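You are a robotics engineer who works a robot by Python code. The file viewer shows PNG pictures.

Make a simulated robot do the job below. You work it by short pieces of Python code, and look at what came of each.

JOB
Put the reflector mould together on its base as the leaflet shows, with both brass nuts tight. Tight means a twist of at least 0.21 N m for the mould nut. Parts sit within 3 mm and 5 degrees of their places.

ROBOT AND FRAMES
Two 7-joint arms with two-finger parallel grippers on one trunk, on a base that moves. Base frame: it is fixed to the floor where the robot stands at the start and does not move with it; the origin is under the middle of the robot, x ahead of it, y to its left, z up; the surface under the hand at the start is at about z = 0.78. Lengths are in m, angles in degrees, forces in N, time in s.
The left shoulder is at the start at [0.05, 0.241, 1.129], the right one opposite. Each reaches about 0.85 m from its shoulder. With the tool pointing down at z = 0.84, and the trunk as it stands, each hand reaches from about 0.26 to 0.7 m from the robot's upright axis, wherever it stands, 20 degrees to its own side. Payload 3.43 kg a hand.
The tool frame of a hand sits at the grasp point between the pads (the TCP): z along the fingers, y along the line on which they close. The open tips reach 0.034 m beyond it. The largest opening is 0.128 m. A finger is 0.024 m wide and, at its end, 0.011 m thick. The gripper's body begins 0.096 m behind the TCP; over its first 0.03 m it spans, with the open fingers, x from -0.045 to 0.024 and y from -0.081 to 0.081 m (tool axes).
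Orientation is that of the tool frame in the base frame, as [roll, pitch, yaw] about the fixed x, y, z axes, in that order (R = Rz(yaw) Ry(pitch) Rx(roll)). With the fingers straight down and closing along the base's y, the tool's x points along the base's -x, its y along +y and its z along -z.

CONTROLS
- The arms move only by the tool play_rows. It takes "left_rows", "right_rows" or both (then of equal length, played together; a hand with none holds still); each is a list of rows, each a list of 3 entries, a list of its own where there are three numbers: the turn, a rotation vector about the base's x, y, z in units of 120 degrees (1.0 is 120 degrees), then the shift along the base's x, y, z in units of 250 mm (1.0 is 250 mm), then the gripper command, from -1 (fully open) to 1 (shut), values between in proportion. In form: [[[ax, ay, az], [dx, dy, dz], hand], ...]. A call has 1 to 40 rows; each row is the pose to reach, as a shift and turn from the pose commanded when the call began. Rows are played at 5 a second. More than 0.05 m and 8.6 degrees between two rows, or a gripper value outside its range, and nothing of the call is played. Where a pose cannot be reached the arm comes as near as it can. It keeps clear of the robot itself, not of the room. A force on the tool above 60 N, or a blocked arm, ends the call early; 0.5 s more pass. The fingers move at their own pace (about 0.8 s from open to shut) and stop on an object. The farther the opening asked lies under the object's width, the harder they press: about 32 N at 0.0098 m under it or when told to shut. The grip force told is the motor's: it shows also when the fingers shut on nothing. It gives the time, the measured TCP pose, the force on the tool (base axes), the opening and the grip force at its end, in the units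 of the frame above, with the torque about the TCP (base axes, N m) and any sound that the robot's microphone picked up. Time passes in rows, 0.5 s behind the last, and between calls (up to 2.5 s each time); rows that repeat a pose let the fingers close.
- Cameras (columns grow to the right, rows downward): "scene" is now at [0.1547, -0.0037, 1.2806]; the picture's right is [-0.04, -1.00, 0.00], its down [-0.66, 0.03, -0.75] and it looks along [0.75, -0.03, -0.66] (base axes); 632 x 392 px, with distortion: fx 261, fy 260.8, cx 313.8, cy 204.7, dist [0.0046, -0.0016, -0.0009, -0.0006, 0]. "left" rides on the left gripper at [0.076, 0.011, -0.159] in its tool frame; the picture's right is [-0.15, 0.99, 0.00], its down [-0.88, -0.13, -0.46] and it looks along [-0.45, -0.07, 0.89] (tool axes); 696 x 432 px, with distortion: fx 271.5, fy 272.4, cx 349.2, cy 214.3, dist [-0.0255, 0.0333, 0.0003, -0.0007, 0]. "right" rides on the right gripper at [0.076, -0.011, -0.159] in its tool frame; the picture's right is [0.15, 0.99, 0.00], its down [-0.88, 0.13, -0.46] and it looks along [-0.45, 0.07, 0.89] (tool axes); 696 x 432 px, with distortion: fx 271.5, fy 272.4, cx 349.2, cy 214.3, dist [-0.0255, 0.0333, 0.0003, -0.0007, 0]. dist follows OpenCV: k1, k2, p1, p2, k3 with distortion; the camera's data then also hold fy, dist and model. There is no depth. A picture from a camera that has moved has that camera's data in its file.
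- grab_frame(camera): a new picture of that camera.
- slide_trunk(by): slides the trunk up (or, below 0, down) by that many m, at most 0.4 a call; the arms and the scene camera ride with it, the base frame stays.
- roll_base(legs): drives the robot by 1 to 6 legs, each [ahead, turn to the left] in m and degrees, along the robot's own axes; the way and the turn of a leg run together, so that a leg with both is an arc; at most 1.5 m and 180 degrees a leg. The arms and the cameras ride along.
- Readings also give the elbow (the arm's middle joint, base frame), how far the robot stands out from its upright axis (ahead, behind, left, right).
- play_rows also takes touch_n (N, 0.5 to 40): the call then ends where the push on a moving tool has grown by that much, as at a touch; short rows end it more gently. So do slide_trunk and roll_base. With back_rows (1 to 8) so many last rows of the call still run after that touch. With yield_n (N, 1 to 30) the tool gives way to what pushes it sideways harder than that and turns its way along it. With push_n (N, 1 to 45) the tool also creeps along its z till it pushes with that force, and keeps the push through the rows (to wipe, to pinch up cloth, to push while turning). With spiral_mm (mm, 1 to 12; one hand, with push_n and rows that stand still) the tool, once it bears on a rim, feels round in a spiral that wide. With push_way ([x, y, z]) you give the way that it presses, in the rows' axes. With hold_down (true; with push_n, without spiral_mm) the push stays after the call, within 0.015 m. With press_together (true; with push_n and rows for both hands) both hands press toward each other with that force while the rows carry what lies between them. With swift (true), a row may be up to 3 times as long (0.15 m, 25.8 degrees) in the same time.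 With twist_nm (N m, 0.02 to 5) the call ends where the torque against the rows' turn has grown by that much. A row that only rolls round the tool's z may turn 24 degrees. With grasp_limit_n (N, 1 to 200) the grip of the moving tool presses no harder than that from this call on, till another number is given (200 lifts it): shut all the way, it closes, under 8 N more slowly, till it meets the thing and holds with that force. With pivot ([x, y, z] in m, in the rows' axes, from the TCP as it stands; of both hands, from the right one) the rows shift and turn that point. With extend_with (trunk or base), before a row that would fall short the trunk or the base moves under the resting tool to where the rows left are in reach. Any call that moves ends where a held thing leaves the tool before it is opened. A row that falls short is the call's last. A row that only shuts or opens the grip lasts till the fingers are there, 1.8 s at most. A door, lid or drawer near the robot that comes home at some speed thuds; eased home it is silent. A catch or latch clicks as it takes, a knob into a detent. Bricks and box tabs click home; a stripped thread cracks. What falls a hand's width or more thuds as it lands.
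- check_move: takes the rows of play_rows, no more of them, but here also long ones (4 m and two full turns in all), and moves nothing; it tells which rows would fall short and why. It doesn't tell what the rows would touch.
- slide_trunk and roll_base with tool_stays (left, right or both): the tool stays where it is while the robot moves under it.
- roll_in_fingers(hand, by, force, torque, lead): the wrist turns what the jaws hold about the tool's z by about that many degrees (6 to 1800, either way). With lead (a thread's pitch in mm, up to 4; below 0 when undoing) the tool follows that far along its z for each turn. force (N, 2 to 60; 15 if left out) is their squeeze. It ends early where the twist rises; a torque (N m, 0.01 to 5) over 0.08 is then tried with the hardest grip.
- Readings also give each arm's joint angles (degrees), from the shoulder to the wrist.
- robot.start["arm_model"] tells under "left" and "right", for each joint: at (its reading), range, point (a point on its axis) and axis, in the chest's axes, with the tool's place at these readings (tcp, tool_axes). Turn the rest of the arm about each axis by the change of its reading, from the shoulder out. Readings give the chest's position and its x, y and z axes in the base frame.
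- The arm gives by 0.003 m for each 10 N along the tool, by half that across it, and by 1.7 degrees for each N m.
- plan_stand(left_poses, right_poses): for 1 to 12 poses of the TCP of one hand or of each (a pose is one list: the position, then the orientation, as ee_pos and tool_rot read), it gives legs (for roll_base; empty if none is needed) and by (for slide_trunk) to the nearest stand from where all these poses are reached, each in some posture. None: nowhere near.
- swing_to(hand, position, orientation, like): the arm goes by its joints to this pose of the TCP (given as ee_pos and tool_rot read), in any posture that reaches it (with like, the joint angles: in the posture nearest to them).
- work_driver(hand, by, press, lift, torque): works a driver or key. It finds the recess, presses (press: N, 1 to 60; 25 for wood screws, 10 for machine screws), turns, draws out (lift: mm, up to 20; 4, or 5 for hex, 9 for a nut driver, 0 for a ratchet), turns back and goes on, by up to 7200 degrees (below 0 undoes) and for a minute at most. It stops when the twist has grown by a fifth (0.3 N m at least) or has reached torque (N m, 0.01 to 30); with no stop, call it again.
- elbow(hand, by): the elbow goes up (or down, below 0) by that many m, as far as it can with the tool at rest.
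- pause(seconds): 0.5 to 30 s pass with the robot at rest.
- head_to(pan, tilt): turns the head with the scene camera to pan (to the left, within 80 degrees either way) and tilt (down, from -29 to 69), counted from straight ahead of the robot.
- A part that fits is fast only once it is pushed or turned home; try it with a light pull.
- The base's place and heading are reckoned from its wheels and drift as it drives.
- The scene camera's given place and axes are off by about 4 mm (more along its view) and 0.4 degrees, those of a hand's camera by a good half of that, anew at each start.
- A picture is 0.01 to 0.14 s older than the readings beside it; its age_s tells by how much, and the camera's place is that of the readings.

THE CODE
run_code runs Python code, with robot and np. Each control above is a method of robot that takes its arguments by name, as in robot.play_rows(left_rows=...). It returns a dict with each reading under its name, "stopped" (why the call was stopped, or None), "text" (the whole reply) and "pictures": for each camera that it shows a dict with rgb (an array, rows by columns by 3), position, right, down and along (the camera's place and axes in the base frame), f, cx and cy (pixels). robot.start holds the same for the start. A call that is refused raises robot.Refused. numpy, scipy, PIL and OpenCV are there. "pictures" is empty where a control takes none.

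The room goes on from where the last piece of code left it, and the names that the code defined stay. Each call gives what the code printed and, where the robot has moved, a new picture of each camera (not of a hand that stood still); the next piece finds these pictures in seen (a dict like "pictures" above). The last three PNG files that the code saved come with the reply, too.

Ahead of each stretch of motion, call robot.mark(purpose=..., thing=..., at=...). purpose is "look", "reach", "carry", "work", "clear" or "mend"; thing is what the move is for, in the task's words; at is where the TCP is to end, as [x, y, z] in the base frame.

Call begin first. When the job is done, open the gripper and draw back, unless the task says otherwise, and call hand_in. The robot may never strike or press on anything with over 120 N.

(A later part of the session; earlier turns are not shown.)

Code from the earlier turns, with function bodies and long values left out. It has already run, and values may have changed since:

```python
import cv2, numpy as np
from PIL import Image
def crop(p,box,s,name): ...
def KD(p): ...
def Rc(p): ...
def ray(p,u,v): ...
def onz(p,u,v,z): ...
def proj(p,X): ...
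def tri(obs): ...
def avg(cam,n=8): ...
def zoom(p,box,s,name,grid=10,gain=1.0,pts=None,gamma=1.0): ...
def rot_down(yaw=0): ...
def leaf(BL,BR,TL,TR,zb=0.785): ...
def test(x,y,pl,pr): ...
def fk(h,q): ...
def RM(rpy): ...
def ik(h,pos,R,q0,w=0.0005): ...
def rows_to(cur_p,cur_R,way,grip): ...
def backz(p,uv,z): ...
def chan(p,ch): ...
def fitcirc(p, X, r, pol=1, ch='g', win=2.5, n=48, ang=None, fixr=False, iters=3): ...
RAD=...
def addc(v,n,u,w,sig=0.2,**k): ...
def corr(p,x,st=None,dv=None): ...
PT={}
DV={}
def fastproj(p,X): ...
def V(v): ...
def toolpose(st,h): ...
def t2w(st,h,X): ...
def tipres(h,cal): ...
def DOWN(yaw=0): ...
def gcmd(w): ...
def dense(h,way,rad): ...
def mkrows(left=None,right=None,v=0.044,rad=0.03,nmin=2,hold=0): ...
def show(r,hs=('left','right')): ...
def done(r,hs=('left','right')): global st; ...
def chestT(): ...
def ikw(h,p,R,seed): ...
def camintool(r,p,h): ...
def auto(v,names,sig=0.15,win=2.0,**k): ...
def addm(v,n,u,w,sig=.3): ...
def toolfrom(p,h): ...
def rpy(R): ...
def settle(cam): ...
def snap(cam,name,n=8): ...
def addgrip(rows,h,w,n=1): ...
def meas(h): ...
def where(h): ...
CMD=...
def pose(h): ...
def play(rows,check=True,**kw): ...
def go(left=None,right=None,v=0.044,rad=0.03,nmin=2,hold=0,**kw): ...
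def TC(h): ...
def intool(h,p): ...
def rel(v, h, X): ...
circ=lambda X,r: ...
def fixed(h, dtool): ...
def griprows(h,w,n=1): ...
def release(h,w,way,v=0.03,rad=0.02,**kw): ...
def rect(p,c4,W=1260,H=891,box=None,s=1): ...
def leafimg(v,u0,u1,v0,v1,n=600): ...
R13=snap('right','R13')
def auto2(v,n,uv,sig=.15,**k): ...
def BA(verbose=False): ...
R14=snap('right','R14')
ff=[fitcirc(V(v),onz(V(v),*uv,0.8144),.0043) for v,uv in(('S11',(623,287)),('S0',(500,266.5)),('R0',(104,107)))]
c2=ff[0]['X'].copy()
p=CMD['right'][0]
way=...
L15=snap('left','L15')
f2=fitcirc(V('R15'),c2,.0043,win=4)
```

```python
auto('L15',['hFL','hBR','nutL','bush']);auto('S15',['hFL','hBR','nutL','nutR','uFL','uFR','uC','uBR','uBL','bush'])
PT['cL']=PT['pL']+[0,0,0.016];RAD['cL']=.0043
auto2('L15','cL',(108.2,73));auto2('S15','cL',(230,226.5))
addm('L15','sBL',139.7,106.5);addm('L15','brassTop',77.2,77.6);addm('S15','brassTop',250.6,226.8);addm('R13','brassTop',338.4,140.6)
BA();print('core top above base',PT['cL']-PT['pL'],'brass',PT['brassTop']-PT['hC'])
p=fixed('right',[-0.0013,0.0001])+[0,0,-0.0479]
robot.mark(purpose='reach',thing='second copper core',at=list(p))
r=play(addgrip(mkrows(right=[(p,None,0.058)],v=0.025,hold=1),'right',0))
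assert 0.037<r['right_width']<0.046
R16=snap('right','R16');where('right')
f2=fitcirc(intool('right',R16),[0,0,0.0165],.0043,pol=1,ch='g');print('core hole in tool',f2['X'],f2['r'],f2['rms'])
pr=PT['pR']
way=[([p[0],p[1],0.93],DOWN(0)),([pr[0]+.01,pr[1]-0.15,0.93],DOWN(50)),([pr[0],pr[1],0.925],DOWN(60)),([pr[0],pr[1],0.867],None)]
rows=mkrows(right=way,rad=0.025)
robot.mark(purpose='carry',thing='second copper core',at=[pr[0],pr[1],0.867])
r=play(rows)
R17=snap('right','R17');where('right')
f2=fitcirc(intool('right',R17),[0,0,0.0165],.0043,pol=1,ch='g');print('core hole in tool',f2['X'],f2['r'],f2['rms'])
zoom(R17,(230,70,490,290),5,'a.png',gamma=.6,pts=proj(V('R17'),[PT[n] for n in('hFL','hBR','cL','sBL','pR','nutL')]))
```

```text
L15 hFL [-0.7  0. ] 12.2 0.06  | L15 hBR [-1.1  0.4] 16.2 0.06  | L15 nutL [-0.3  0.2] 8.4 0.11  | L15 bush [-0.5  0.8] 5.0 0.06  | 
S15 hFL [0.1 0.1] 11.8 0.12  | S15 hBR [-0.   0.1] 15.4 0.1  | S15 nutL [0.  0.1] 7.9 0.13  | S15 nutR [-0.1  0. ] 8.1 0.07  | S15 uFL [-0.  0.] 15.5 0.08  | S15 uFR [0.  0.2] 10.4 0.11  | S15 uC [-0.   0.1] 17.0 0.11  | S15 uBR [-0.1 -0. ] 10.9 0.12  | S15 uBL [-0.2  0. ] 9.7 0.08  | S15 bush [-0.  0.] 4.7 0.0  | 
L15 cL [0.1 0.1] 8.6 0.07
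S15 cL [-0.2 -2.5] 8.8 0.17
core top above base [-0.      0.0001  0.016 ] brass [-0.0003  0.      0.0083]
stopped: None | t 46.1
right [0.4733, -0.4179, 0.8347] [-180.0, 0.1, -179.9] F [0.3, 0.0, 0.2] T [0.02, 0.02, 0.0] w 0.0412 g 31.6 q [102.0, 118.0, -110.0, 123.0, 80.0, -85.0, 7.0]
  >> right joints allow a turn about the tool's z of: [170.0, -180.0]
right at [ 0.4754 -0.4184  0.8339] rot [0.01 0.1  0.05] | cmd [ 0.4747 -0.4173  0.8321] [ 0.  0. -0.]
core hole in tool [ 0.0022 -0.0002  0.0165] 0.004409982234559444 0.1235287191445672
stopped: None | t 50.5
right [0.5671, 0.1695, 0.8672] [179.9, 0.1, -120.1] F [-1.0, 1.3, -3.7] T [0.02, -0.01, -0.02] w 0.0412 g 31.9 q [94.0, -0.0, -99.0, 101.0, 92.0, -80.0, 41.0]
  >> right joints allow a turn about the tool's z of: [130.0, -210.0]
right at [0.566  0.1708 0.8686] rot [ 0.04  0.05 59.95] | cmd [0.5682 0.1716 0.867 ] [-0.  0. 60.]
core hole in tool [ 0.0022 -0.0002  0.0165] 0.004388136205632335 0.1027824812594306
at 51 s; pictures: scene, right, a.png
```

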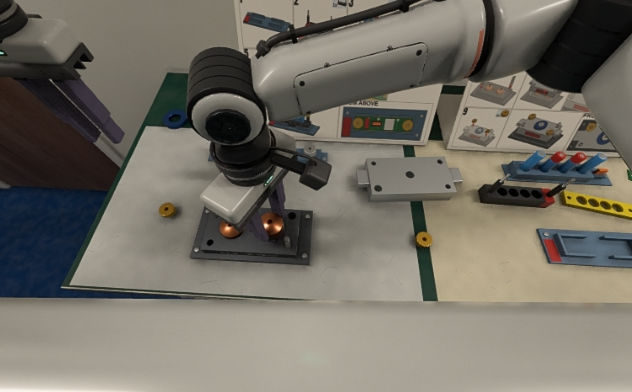

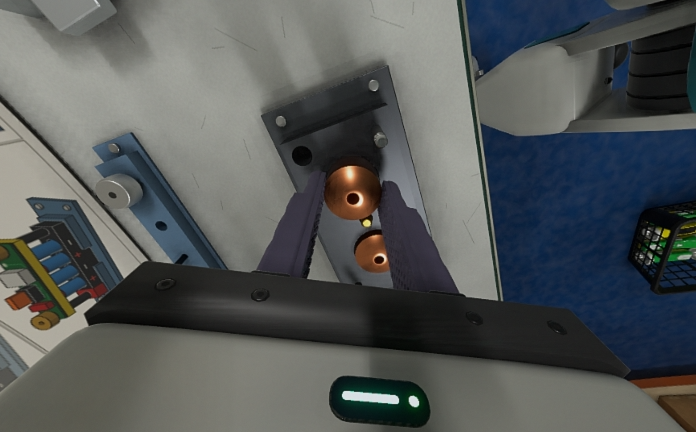

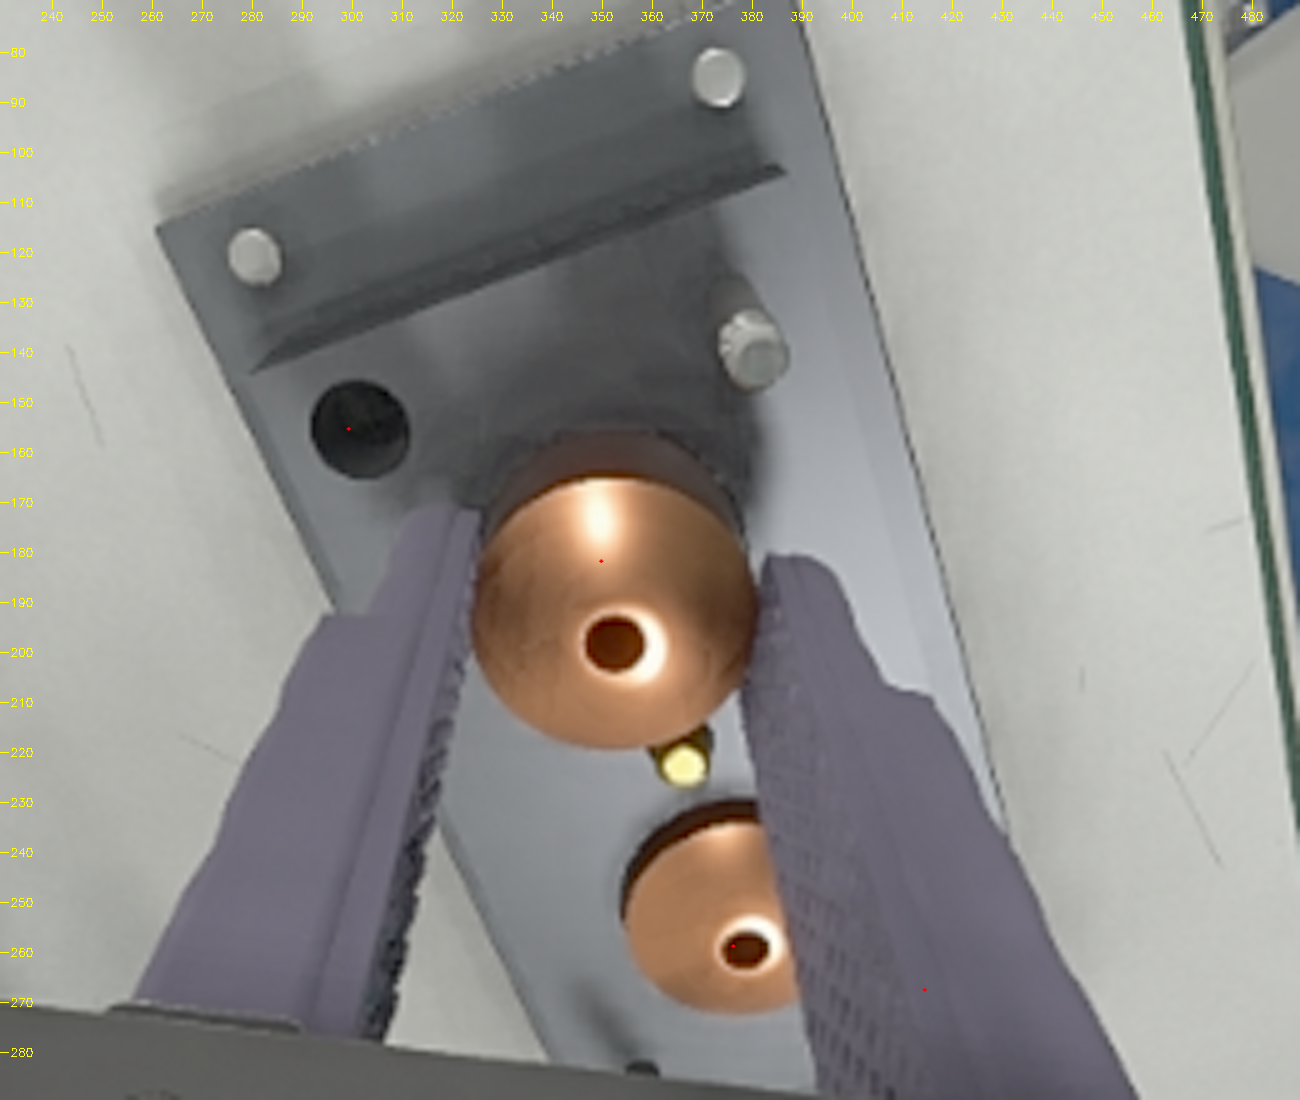

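```python
auto2('R17','hBR',(301.7,155.5));auto2('R17','cL',(378.7,259.4));auto2('R17','bush',(112.5,194.5))
addm('R17','brassTop',366.5,222.6);addm('R17','sFR',381.3,141.5);addm('L4','sFR',266.5,22.8);addm('R2','sFR',395.8,25.3);addm('L2','sFR',148,71)
BA()
for R_ in(R13,R17):
    f=fitcirc(intool('right',R_),[0,0,0.0245],.0215,pol=-1,ch=[1,0,-1],win=4);print(f['X'],f['r'],f['rms'])
    f=fitcirc(intool('right',R_),[0,0,0.0245],.0215,pol=-1,ch=[1,0,0],win=4);print(f['X'],f['r'],f['rms'])
print('pR in tool',rel('R17','right',PT['pR']),DV['R17'],PT['sFR'],PT['sBL'])
```

```text
R17 hBR [-0.1  0.2] 16.5 0.09
R17 cL [-0.   0.1] 8.8 0.07
R17 bush [-0.5  0.3] 5.7 0.07
[ 0.0004 -0.0001  0.0245] 0.02167587581540495 0.23645956949867838
[0.0002 0.0001 0.0245] 0.021920800595001653 0.6436705305821836
[ 0.0023 -0.0003  0.0245] 0.021239126844581416 0.2320458315205679
[ 0.0017 -0.0006  0.0245] 0.021781968618797328 0.5491355689520091
pR in tool [[-0.0013  0.0004  0.058 ]] [ 0.0014 -0.0004 -0.001  -0.0007 -0.0005 -0.0002] [0.5353 0.1376 0.8548] [0.6028 0.2771 0.8554]
at 51 s; pictures: none, as the robot has not moved
```

```python
p=fixed('right',[-0.0021,0.0004])
robot.mark(purpose='carry',thing='second copper core',at=list(p+[0,0,-0.021]))
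r=go(right=[(p+[0,0,-0.0015],),(p+[0,0,-0.021],)],v=0.005,rad=0.001,touch_n=8)
R18=snap('right','R18');where('right')
f2=fitcirc(intool('right',R18),[0,0,0.020],.0043,pol=1,ch='g');print('core hole in tool',f2['X'],f2['r'],f2['rms'])
zoom(R18,(270,120,440,270),7,'a.png',gamma=.6)
```

```text
stopped: None | t 52.2
right [0.569, 0.1723, 0.8462] [179.9, 0.1, -120.1] F [-0.2, 0.7, -3.9] T [0.02, -0.01, 0.02] w 0.0412 g 31.7 q [92.0, -1.0, -101.0, 100.0, 90.0, -79.0, 41.0]
  >> right joints allow a turn about the tool's z of: [130.0, -210.0]
right at [0.5684 0.1737 0.8462] rot [ 0.04  0.02 59.94] | cmd [0.5689 0.1736 0.846 ] [-0.  0. 60.]
core hole in tool [0.0007 0.     0.02  ] 0.004478144619627176 0.10009196644383728
at 52 s; pictures: scene, right, a.png
```

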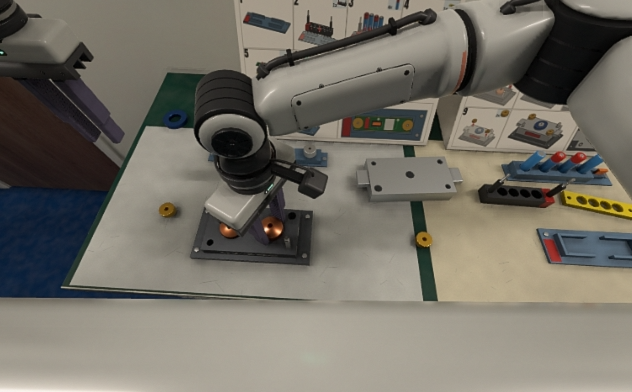

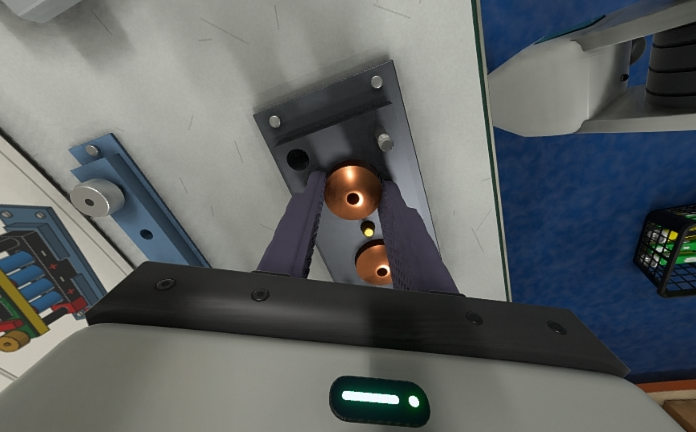

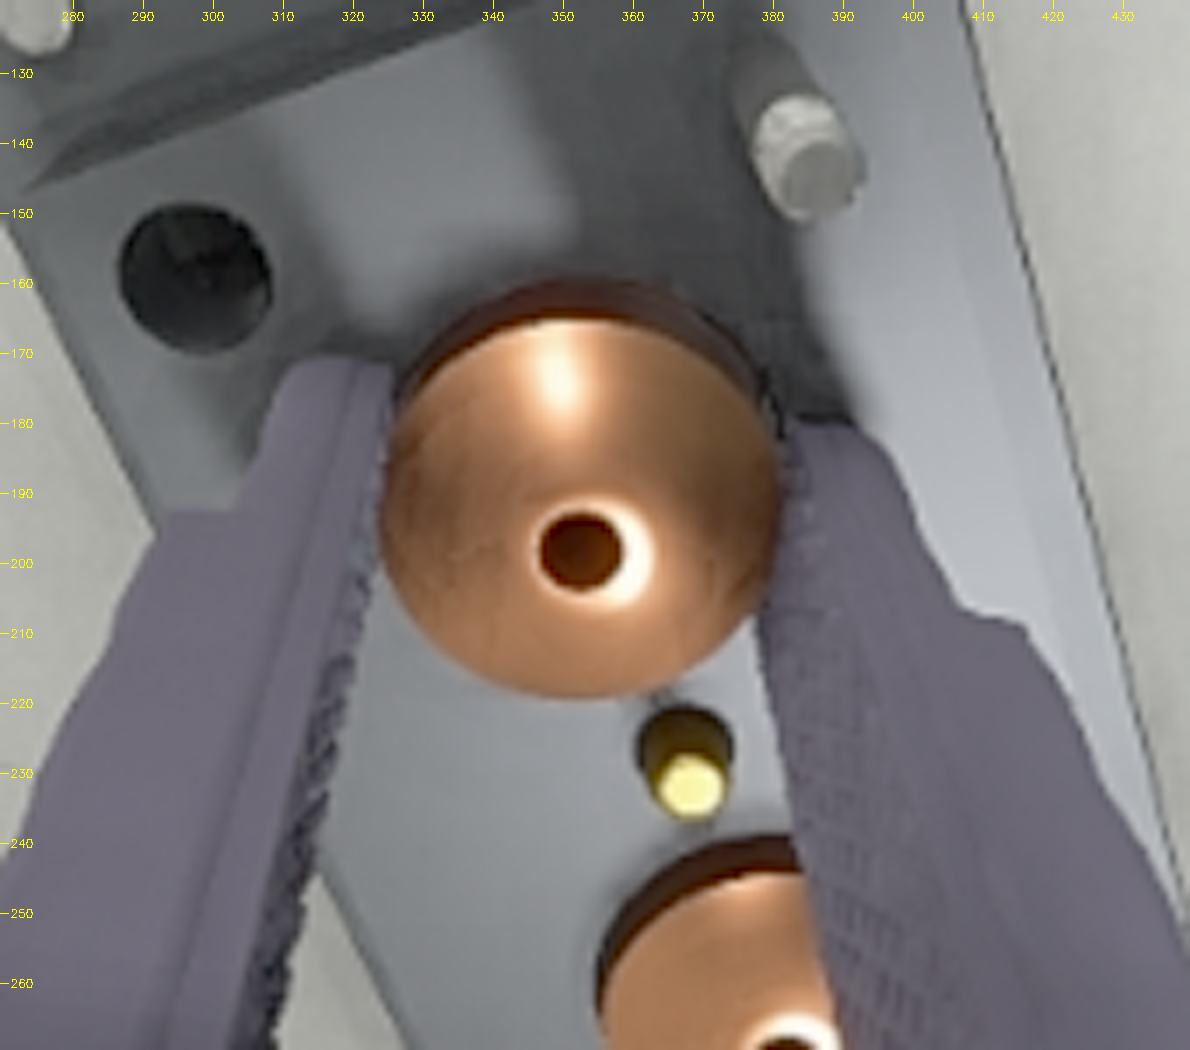

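```python
def yawfit(names,model):
    P_=np.array([PT[n][:2] for n in names]);M=np.array(model);P0=P_-P_.mean(0);M0=M-M.mean(0)
    a=np.arctan2((M0[:,0]*P0[:,1]-M0[:,1]*P0[:,0]).sum(),(M0*P0).sum());Z=np.array([[np.cos(a),-np.sin(a)],[np.sin(a),np.cos(a)]])
    print(np.round((P0-M0@Z.T)*1e3,2).tolist());return np.degrees(a)
yb=yawfit(['hFL','hBR','pL','pR'],[(-.031,.071),(.031,-.071),(0,.036),(0,-.036)])
yu=yawfit(['uFL','uBL','uFR','uBR'],[(-.031,.071),(.031,.071),(-.031,-.071),(.031,-.071)]);print(yb,yu)
uc=PT['uC'];p=CMD['right'][0]
way=[([p[0],p[1],0.925],None),([uc[0],uc[1],0.93],DOWN(yu-90),0.112)]
robot.mark(purpose='clear',thing='second copper core',at=[uc[0],uc[1],0.93])
r=release('right',0.052,way,v=0.044,rad=0.03)
R19=snap('right','R19');S19=snap('scene','S19');L19=snap('left','L19');where('right')
auto('L19',['hFL','hBR','nutL','bush','cL']);auto('S19',['hFL','hBR','nutL','bush','cL'])
PT['cR']=PT['pR']+[0,0,0.016];RAD['cR']=.0043
auto('L19',['cR']);auto('S19',['cR']);auto('R19',['uFL','uBL','uC','uFR','uBR','nutR'],win=3)
BA();print(PT['cL']-PT['pL'],PT['cR']-PT['pR'])
```

```text
[[0.0, 0.05], [0.03, -0.04], [-0.03, -0.05], [-0.01, 0.03]]
[[0.04, -0.09], [0.01, -0.14], [0.05, -0.01], [-0.1, 0.24]]
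-2.3158723630348117 3.004967047615828
stopped: None | t 58.4
right [0.6947, -0.1045, 0.9299] [-179.9, 0.0, 93.0] F [0.0, -0.4, -0.4] T [0.01, 0.02, 0.02] w 0.1152 g 0.0 q [107.0, 44.0, -105.0, 105.0, 101.0, -84.0, 146.0]
  >> right joints allow a turn about the tool's z of: [40.0, -320.0]
right at [ 0.6954 -0.105   0.9303] rot [ -0.16   0.44 -86.97] | cmd [ 0.6952 -0.1035  0.93  ] [  0.  -0. -87.]
L19 hFL [-0.5  0.2] 12.1 0.06  | L19 hBR [-0.8  0.4] 16.2 0.05  | L19 nutL [-0.2  0.2] 8.4 0.1  | L19 bush [-0.4  0.6] 5.1 0.07  | L19 cL [-0.6  0.4] 8.5 0.11  | 
S19 hFL [-0. -0.] 11.6 0.09  | S19 hBR [-0.  -0.1] 15.3 0.09  | S19 nutL [0.  0.2] 7.9 0.07  | S19 bush [-0.1  0.1] 5.0 0.08  | S19 cL [-0.1  0.2] 8.8 0.16  | 
L19 cR [-0.4  1.3] 8.5 0.06  | 
S19 cR [ 0.1 -0.1] 9.1 0.25  | 
R19 uFL [-0.6  0.5] 15.9 0.11  | R19 uBL [-0.5  0.4] 10.9 0.1  | R19 uC [-0.5  0.5] 17.7 0.11  | R19 uFR [-0.6  0.3] 10.9 0.13  | R19 uBR [-0.5  0.5] 11.9 0.09  | R19 nutR [-0.6  0.4] 8.7 0.12  | 
[-0.      0.0001  0.016 ] [ 0.0006 -0.0003  0.0158]
at 58 s; pictures: scene, right
```

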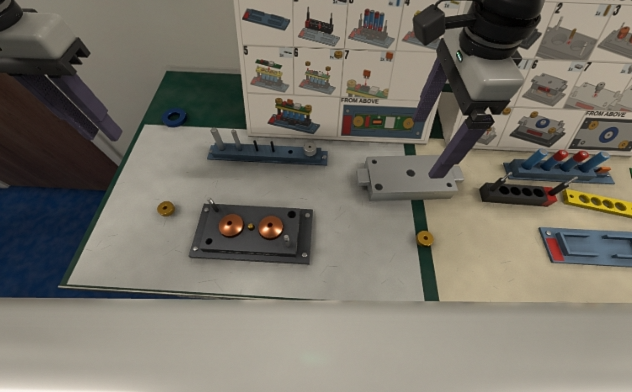

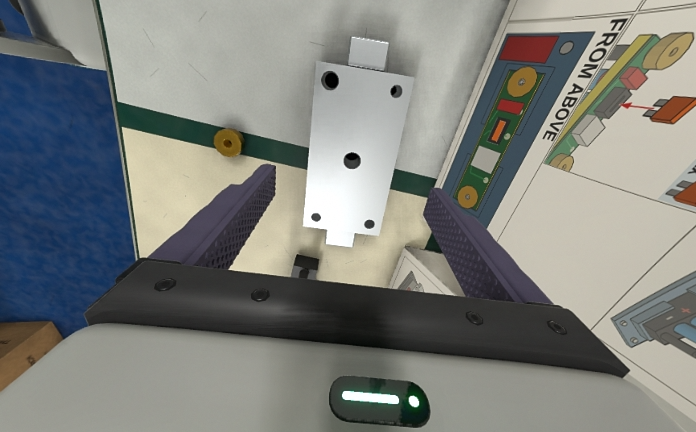

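```python
b=PT['blkR']
robot.mark(purpose='reach',thing='black pin',at=[b[0],b[1],0.872])
r=go(left=[([b[0],b[1]+0.02,0.93],DOWN(-2.5),0.018),([b[0],b[1],0.915],None),([b[0],b[1],0.872],None)],rad=0.03)
L20=snap('left','L20');where('left');auto('L20',['bush','uFL','uBL'],win=3)
zoom(L20,(280,130,500,240),6,'a.png',gamma=.7,pts=proj(V('L20'),[PT[n] for n in('blkR','blkL','sm','big')]))
```

```text
stopped: None | t 60.9
left [0.7577, 0.1855, 0.8702] [-179.9, -0.3, 177.6] F [0.5, 0.6, -0.2] T [-0.02, 0.01, -0.01] w 0.0186 g 0.0 q [84.0, 22.0, -86.0, 81.0, -95.0, 91.0, -124.0]
  >> left joints allow a turn about the tool's z of: [40.0, -300.0]
left at [0.7584 0.1862 0.8708] rot [-0.29  0.24 -2.27] | cmd [0.7568 0.1857 0.872 ] [ 0.  -0.  -2.5]
L20 bush [1.3 0.4] 5.7 0.08  | L20 uFL [2.7 1.3] 16.0 0.06  | L20 uBL [1.9 0.8] 11.0 0.11  |
at 61 s; pictures: scene, right, left, a.png
```

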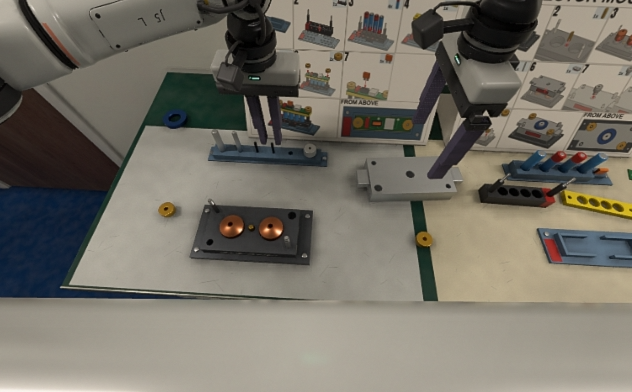

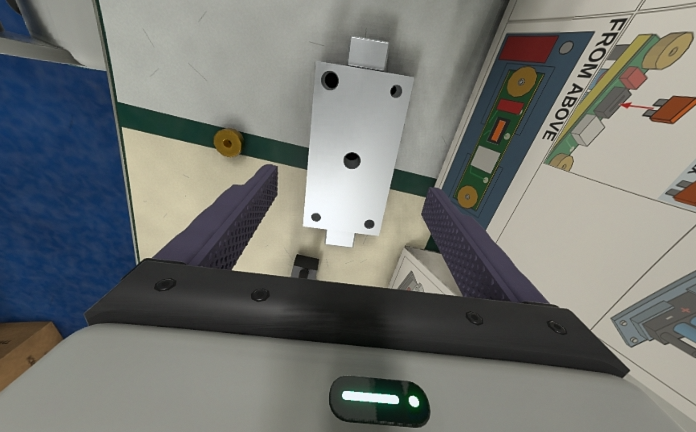

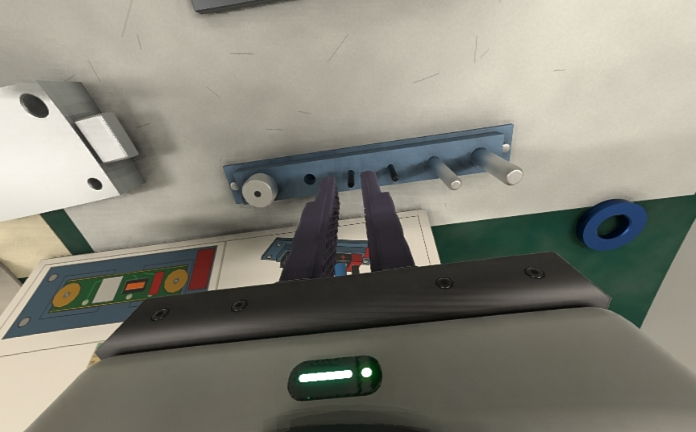

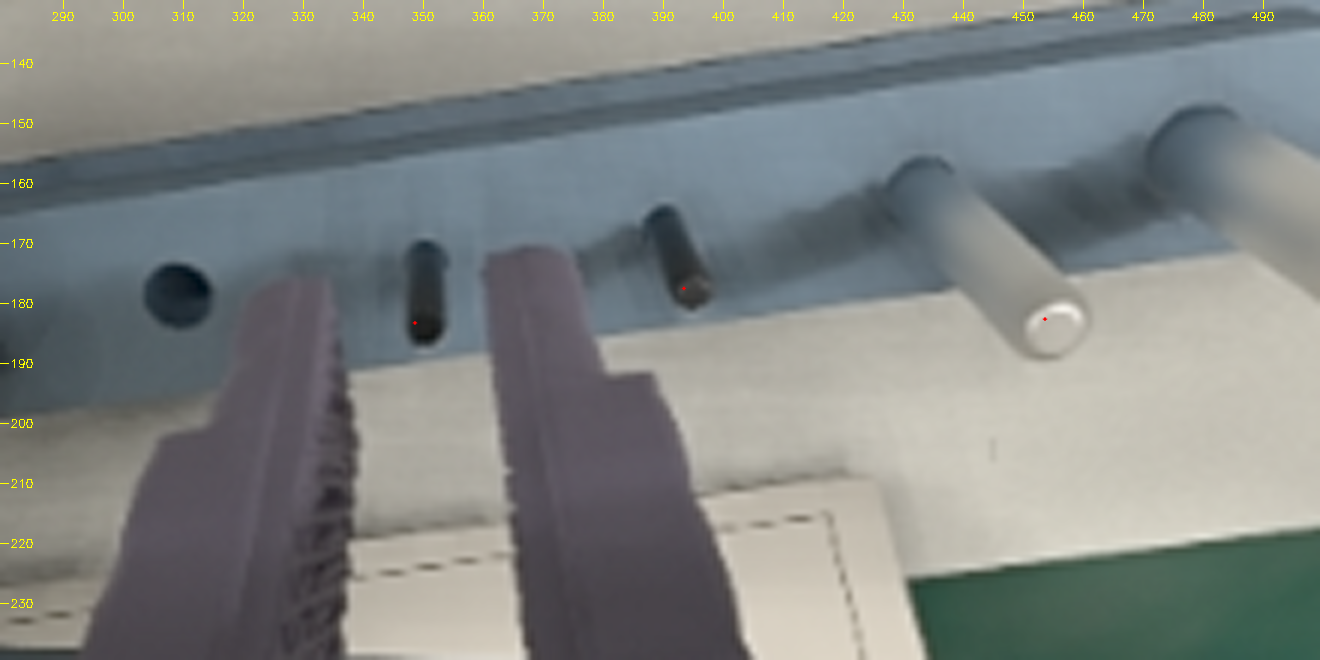

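```python
addm('L20','blkR',350.4,184.0);addm('L20','blkL',395.0,177.9);addm('L20','sm',455.4,183.3);addm('L5','sm',515.5,180.3);addm('L5','big',579.3,171.6)
addm('L6','blkR',405.6,194.2);addm('L11','blkR',154.5,249.5,1.5);addm('L11','blkL',181.5,246,1.5)
PT['rk']=np.array([0.757,0.1477,0.797]);RAD['rk']=.0052
for v in('L20','L19','S19','R17','R13'): auto(v,['rk'],win=2.5)
BA()
for n in('blkR','blkL','sm','big','rk','bush'): print(n,PT[n])
d=rel('L20','left',PT['blkR'])[0];print('pin top in tool',d)
for n,uv in dict(blkR=(350.4,172.6),blkL=(389.8,166.5),sm=(433,161.3),big=(479,155)).items(): print('foot',n,onz(V('L20'),*uv,PT['rk'][2]))
```

```text
L20 rk [1.1 0.6] 10.6 0.09  | 
L19 rk [-0.5  0.4] 10.4 0.07  | 
S19 rk [-0.1 -0.4] 9.9 0.08  | 
R17 rk [-0.5  0.8] 10.7 0.08  | 
R13 rk [-0.9  0.4] 10.7 0.07  | 
blkR [0.7575 0.1859 0.828 ]
blkL [0.7592 0.2218 0.8274]
sm [0.7607 0.2602 0.855 ]
big [0.7624 0.3002 0.8553]
rk [0.7567 0.1479 0.7984]
bush [0.7549 0.105  0.8185]
pin top in tool [0.0004 0.0007 0.0429]
foot blkR [0.7577 0.186  0.7984]
foot blkL [0.7586 0.2216 0.7984]
foot sm [0.7609 0.2599 0.7984]
foot big [0.7625 0.3    0.7984]
at 61 s; pictures: none, as the robot has not moved
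```

```python
p=fixed('left',d)+[0,0,-0.018]
robot.mark(purpose='reach',thing='black pin',at=list(p))
r=play(addgrip(mkrows(left=[(p,None,0.014)],v=0.012,hold=1),'left',0))
assert 0.002<r['left_width']<0.007
L21=snap('left','L21');where('left');auto('L21',['bush','uFL','uBL','rk'],win=3)
c=PT['cR']
robot.mark(purpose='carry',thing='black pin',at=[c[0],c[1],0.903])
r=go(left=[([p[0],p[1],0.925],),([c[0],c[1],0.925],),([c[0],c[1],0.903],)],rad=0.025,v=0.04)
L22=snap('left','L22');S22=snap('scene','S22');R22=snap('right','R22');where('left')
auto('L22',['hFL','nutL','nutR','cL'],win=3);auto('S22',['hFL','hBR','nutR','uFL'])
Image.fromarray(np.hstack([zoom(L21,(325,150,375,210),12,None,gamma=.5),zoom(L22,(325,150,375,210),12,None,gamma=.5,pts=proj(V('L22'),PT['cR']))])).save('a.png')
zoom(S22,(240,190,300,250),14,'b.png',gamma=.6)
```

```text
stopped: None | t 62.5
left [0.757, 0.1868, 0.8517] [-179.8, -0.4, 177.6] F [0.0, 0.4, -0.5] T [-0.01, -0.01, -0.03] w 0.0043 g 32.7 q [83.0, 22.0, -87.0, 81.0, -96.0, 89.0, -124.0]
  >> left joints allow a turn about the tool's z of: [40.0, -300.0]
left at [0.7568 0.1863 0.8519] rot [-0.26  0.33 -2.27] | cmd [0.7564 0.1864 0.854 ] [ 0.  -0.  -2.5]
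L21 bush [-0.5  0.2] 5.8 0.08  | L21 uFL [1.6 1.8] 15.3 0.25  | L21 uBL [0.2 0.5] 11.1 0.06  | L21 rk [-0.7  0.1] 10.5 0.09  | 
stopped: None | t 64.7
left [0.569, 0.1723, 0.9003] [-179.8, -0.4, 177.6] F [-0.1, 0.0, -0.2] T [-0.01, -0.01, 0.01] w 0.0043 g 32.0 q [87.0, 30.0, -86.0, 124.0, -90.0, 94.0, -89.0]
  >> left joints allow a turn about the tool's z of: [80.0, -260.0]
left at [0.568  0.1723 0.9002] rot [-0.27  0.38 -2.38] | cmd [0.5682 0.1713 0.903 ] [ 0.  -0.  -2.5]
L22 hFL [ 0.4 -1.2] 12.2 0.07  | L22 nutL [ 0.7 -1. ] 8.3 0.09  | L22 nutR [-0.3 -1.1] 8.1 0.07  | L22 cL [ 0.4 -1.2] 8.9 0.27  | 
S22 hFL [0. 0.] 11.5 0.11  | S22 hBR [ 0.1 -0.1] 15.4 0.09  | S22 nutR [ 0.1 -0. ] 7.8 0.1  | S22 uFL [0.  0.1] 15.5 0.11  |
at 65 s; pictures: scene, left, a.png, b.png
```

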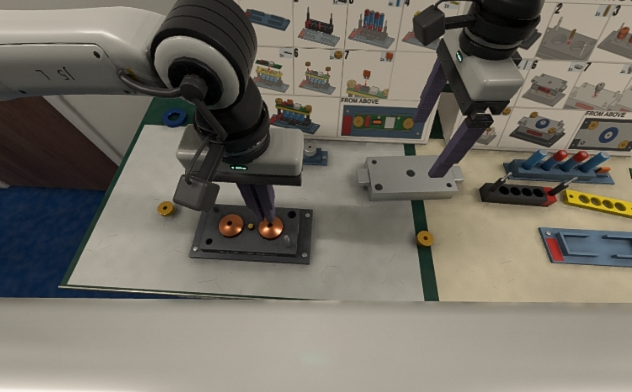

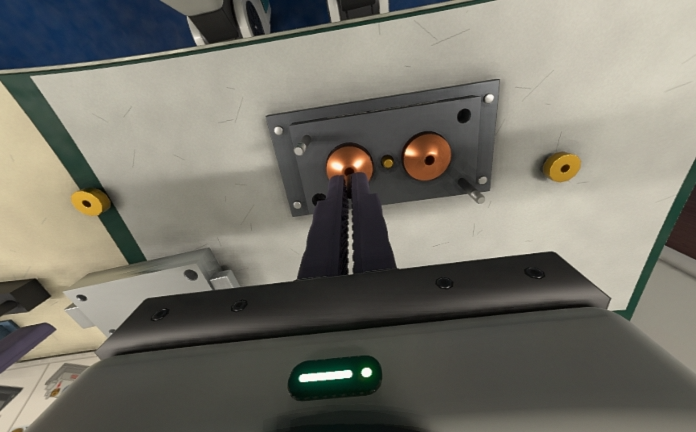

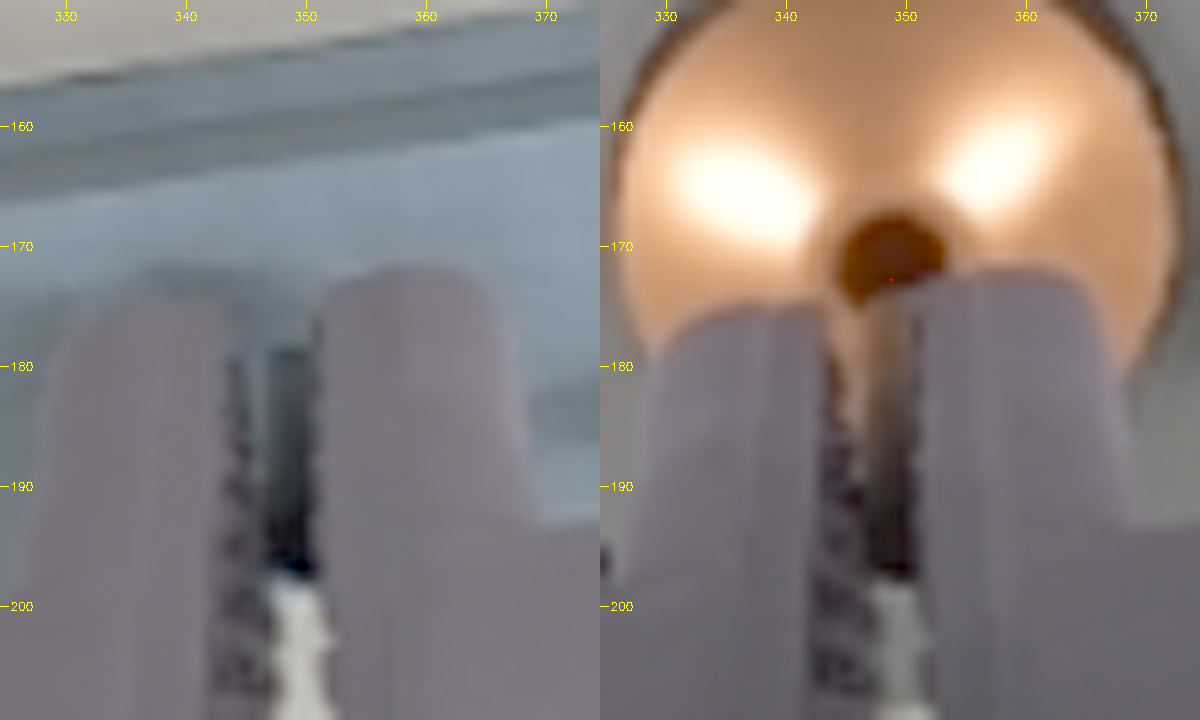

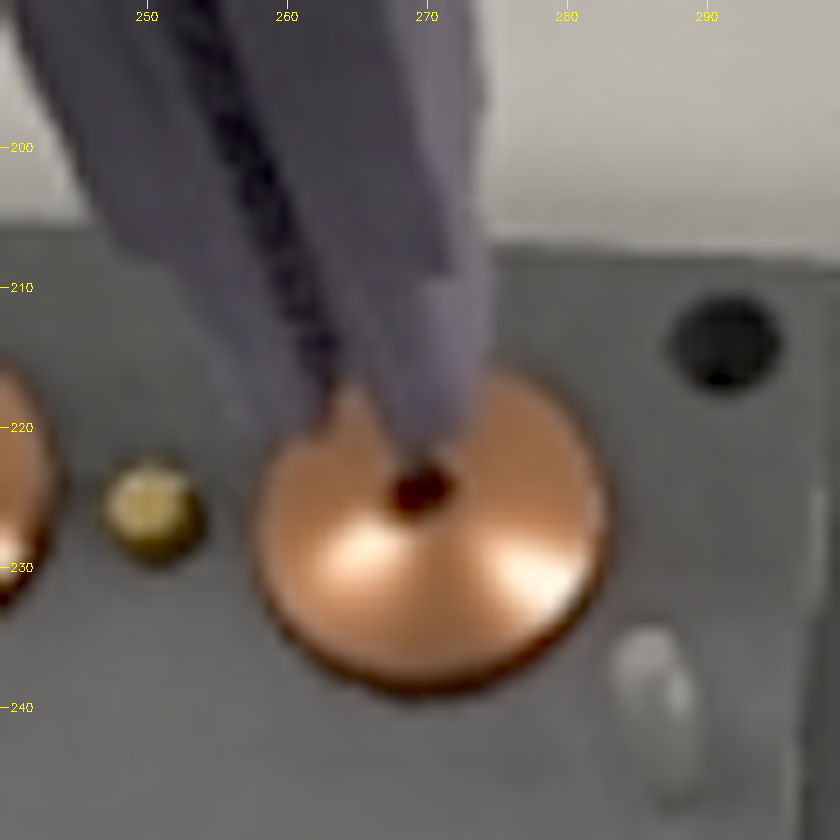

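```python
auto2('L22','cR',(349,171.5),sig=.3,ang=(110,260),fixr=True)
BA()
print('pin top/foot at grasp',rel('L21','left',PT['blkR']),rel('L21','left',[0.7577,0.186,0.7984]))
print('hole',rel('L22','left',PT['cR']))
def axis_fit(h,uv,z): return backz(TC(h),[uv],z)[0]
print('top far edge',axis_fit('left',(349.3,197.6),0.024),'foot near edge',axis_fit('left',(349.3,178.3),0.054))
for z in(0.06,0.064,0.068): print('tip near edge',axis_fit('left',(349.3,173.3),z))
```

```text
L22 cR [ 0.4 -0.3] 8.6 0.65
pin top/foot at grasp [[-0.0012 -0.0012  0.0251]] [[-0.0016 -0.0008  0.0545]]
hole [[ 0.0004 -0.0001  0.0745]]
top far edge [-0.0033 -0.0006  0.024 ] foot near edge [0.0012 0.0001 0.054 ]
tip near edge [0.0035 0.0005 0.06  ]
tip near edge [0.0022 0.0003 0.064 ]
tip near edge [0.0009 0.0001 0.068 ]
at 65 s; pictures: none, as the robot has not moved
```

```python
p=fixed('left',[0.0014,0.0])
robot.mark(purpose='carry',thing='black pin',at=list(p+[0,0,-0.037]))
r=go(left=[(p+[0,0,-0.003],),(p+[0,0,-0.037],)],v=0.005,rad=0.001,touch_n=5)
L23=snap('left','L23');where('left');auto('L23',['hFL','nutL','nutR','cL'],win=3);BA()
print('hole',rel('L23','left',PT['cR']))
zoom(L23,(310,150,390,220),12,'a.png',gamma=.6)
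```

```text
stopped: None | t 67.1
left [0.5673, 0.1719, 0.8637] [-179.8, -0.4, 177.6] F [1.1, -1.0, -0.1] T [-0.02, 0.04, -0.02] w 0.0043 g 32.3 q [83.0, 30.0, -89.0, 124.0, -96.0, 91.0, -89.0]
  >> left joints allow a turn about the tool's z of: [80.0, -260.0]
left at [0.5661 0.1712 0.8652] rot [-0.27  0.34 -2.47] | cmd [0.5668 0.1714 0.866 ] [ 0.  -0.  -2.5]
L23 hFL [-0.4  0.2] 12.2 0.09  | L23 nutL [-0.1  0.6] 8.2 0.11  | L23 nutR [-1.7 -0.3] 8.0 0.09  | L23 cL [-0.6  0.5] 8.8 0.14  | 
hole [[-0.002  -0.0001  0.0388]]
at 67 s; pictures: scene, left, a.png
```

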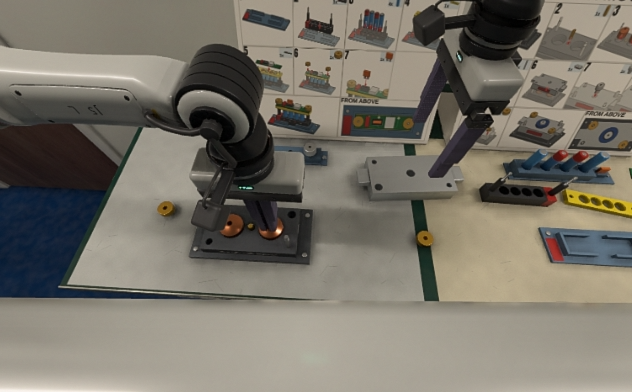

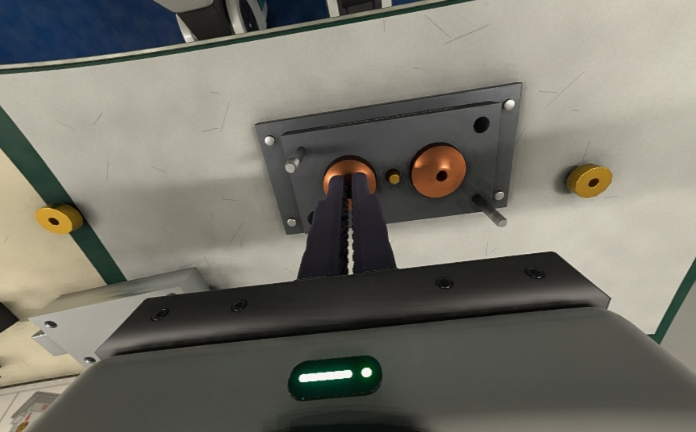

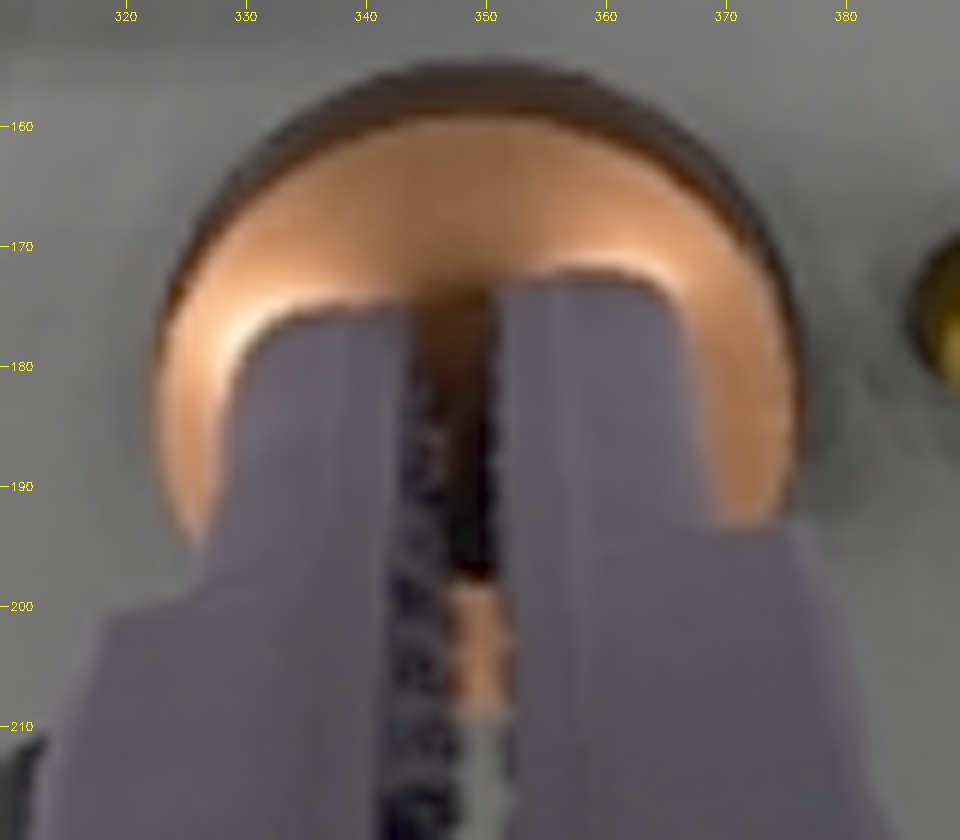

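```python
b=PT['blkL'];p=CMD['left'][0]
robot.mark(purpose='reach',thing='second black pin',at=[b[0],b[1],0.872])
r=release('left',0.016,[([p[0],p[1],0.905],),([b[0],b[1]-0.003,0.905],),([b[0],b[1],0.872],)],v=0.04,rad=0.025)
L24=snap('left','L24');S24=snap('scene','S24');where('left');auto('L24',['bush','uFL','uBL','rk'],win=3);auto('S24',['hFL','hBR','nutR','nutL','uFL'])
zoom(L24,(280,130,500,240),6,'a.png',gamma=.7,pts=proj(V('L24'),[PT[n] for n in('blkL','sm','big')]))
zoom(S24,(210,200,300,250),14,'b.png',gamma=.6)
```

```text
stopped: None | t 70.0
left [0.758, 0.222, 0.8702] [-179.8, -0.4, 177.6] F [0.2, -0.4, 0.8] T [-0.02, 0.0, 0.03] w 0.0154 g 0.1 q [85.0, 27.0, -86.0, 84.0, -94.0, 91.0, -127.0]
  >> left joints allow a turn about the tool's z of: [40.0, -300.0]
left at [0.7571 0.2231 0.8711] rot [-0.24  0.45 -2.45] | cmd [0.7592 0.2217 0.872 ] [ 0.  -0.  -2.5]
L24 bush [ 0.3 -0.8] 5.8 0.06  | L24 uFL [1.9 1.4] 14.3 0.39 BAD | L24 uBL [ 0.3 -1. ] 10.9 0.21  | L24 rk [ 0.3 -0.9] 10.7 0.1  | 
S24 hFL [-0. -0.] 11.6 0.14  | S24 hBR [ 0.  -0.1] 15.3 0.08  | S24 nutR [-0.1 -0. ] 7.9 0.08  | S24 nutL [-0.   0.1] 8.1 0.09  | S24 uFL [-0.1  0. ] 15.5 0.09  |
at 70 s; pictures: scene, left, a.png, b.png
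```

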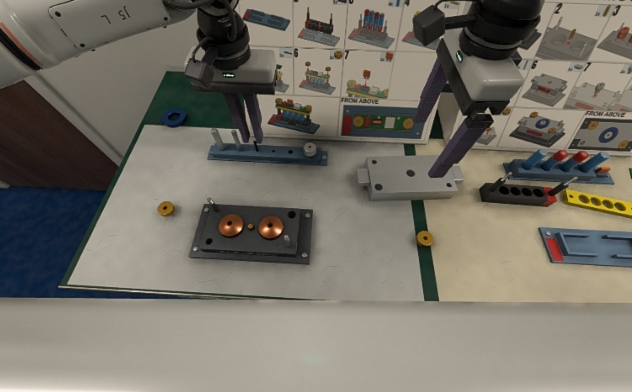

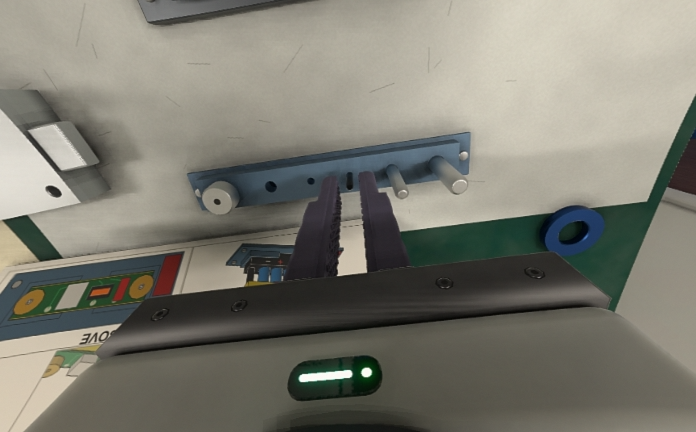

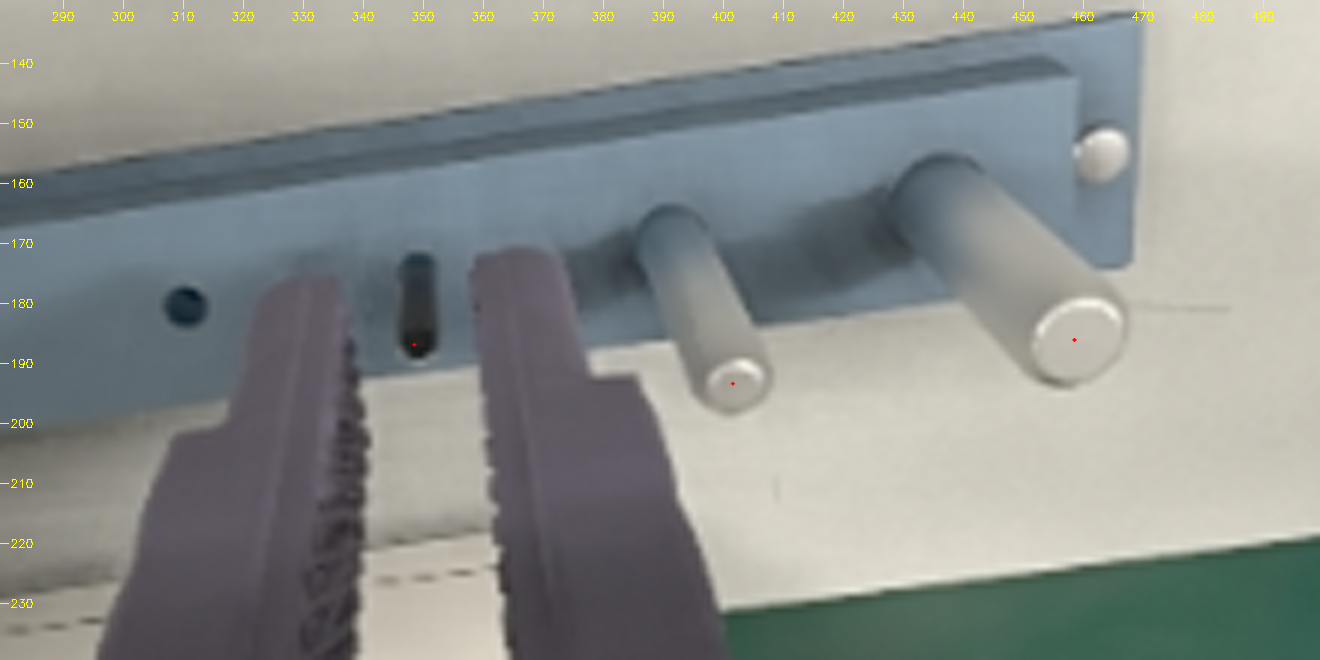

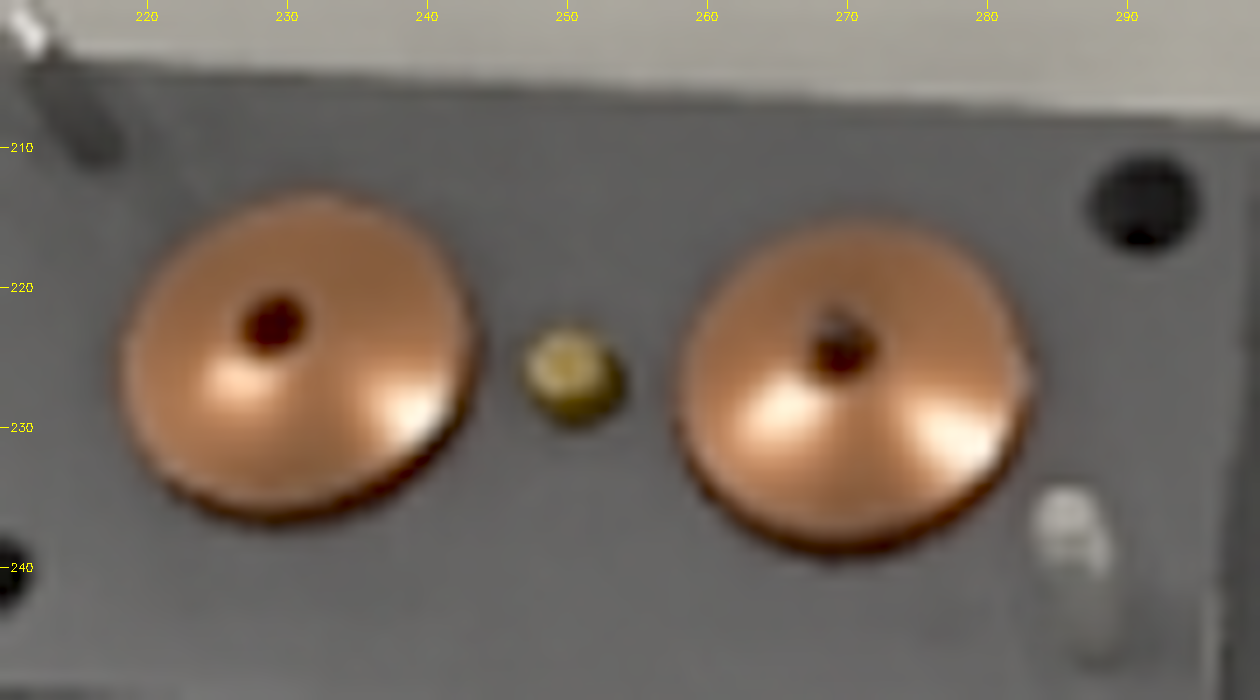

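```python
addm('L24','blkL',349.2,186.2);addm('L24','sm',402.0,193.6);addm('L24','big',459,186.1);BA()
d=rel('L24','left',PT['blkL'])[0];print('pin top in tool',d)
p=fixed('left',d)+[0,0,-(d[2]-0.0245)]
robot.mark(purpose='reach',thing='second black pin',at=list(p))
r=play(addgrip(mkrows(left=[(p,None,0.012)],v=0.012,hold=1),'left',0))
assert 0.002<r['left_width']<0.007
L25=snap('left','L25');where('left');auto('L25',['bush','rk'],win=3)
c=PT['cL']
robot.mark(purpose='carry',thing='second black pin',at=[c[0],c[1],0.904])
r=go(left=[([p[0],p[1],0.93],),([c[0],c[1]-0.001,0.93],),([c[0],c[1]-0.001,0.904],)],rad=0.022,v=0.04)
L26=snap('left','L26');where('left')
auto('L26',['hFL','hBR','nutL','nutR'],win=3);BA()
Image.fromarray(np.hstack([zoom(L25,(325,150,375,210),12,None,gamma=.5),zoom(L26,(325,150,375,210),12,None,gamma=.5,pts=proj(V('L26'),PT['cL']))])).save('a.png')
zoom(L26,(235,150,330,215),12,'b.png',gamma=.6,pts=proj(V('L26'),[PT['cR']+[0,0,z] for z in(0,.005,.01,.015)]))
print('hole',rel('L26','left',PT['cL']),'pin',rel('L25','left',PT['blkL']))
```

```text
pin top in tool [-0.0023 -0.0006  0.0445]
stopped: None | t 71.6
left [0.7615, 0.2225, 0.85] [-179.8, -0.5, 177.6] F [0.9, -0.2, -0.5] T [-0.03, 0.0, -0.01] w 0.0046 g 32.4 q [83.0, 27.0, -87.0, 82.0, -96.0, 89.0, -127.0]
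  >> left joints allow a turn about the tool's z of: [40.0, -300.0]
left at [0.7618 0.2223 0.8499] rot [-0.22  0.36 -2.35] | cmd [0.7614 0.2211 0.852 ] [ 0.  -0.  -2.5]
L25 bush [1.8 1.3] 5.7 0.06  | L25 rk [1.1 1.3] 10.6 0.08  | 
stopped: None | t 74.0
left [0.5687, 0.2423, 0.9011] [-179.8, -0.5, 177.6] F [-0.2, 0.0, -1.4] T [-0.01, -0.01, -0.01] w 0.0046 g 32.6 q [85.0, 45.0, -84.0, 130.0, -90.0, 94.0, -98.0]
  >> left joints allow a turn about the tool's z of: [70.0, -270.0]
left at [0.5697 0.243  0.901 ] rot [-0.26  0.42 -2.38] | cmd [0.5704 0.2426 0.904 ] [ 0.  -0.  -2.5]
L26 hFL [ 0. -1.] 12.3 0.08  | L26 hBR [ 0.2 -1. ] 16.1 0.1  | L26 nutL [-0.1 -0.8] 8.3 0.08  | L26 nutR [ 0.4 -1.1] 7.9 0.08  | 
hole [[-0.0005  0.0012  0.0757]] pin [[0.001  0.0001 0.0235]]
at 74 s; pictures: scene, left, a.png, b.png
```

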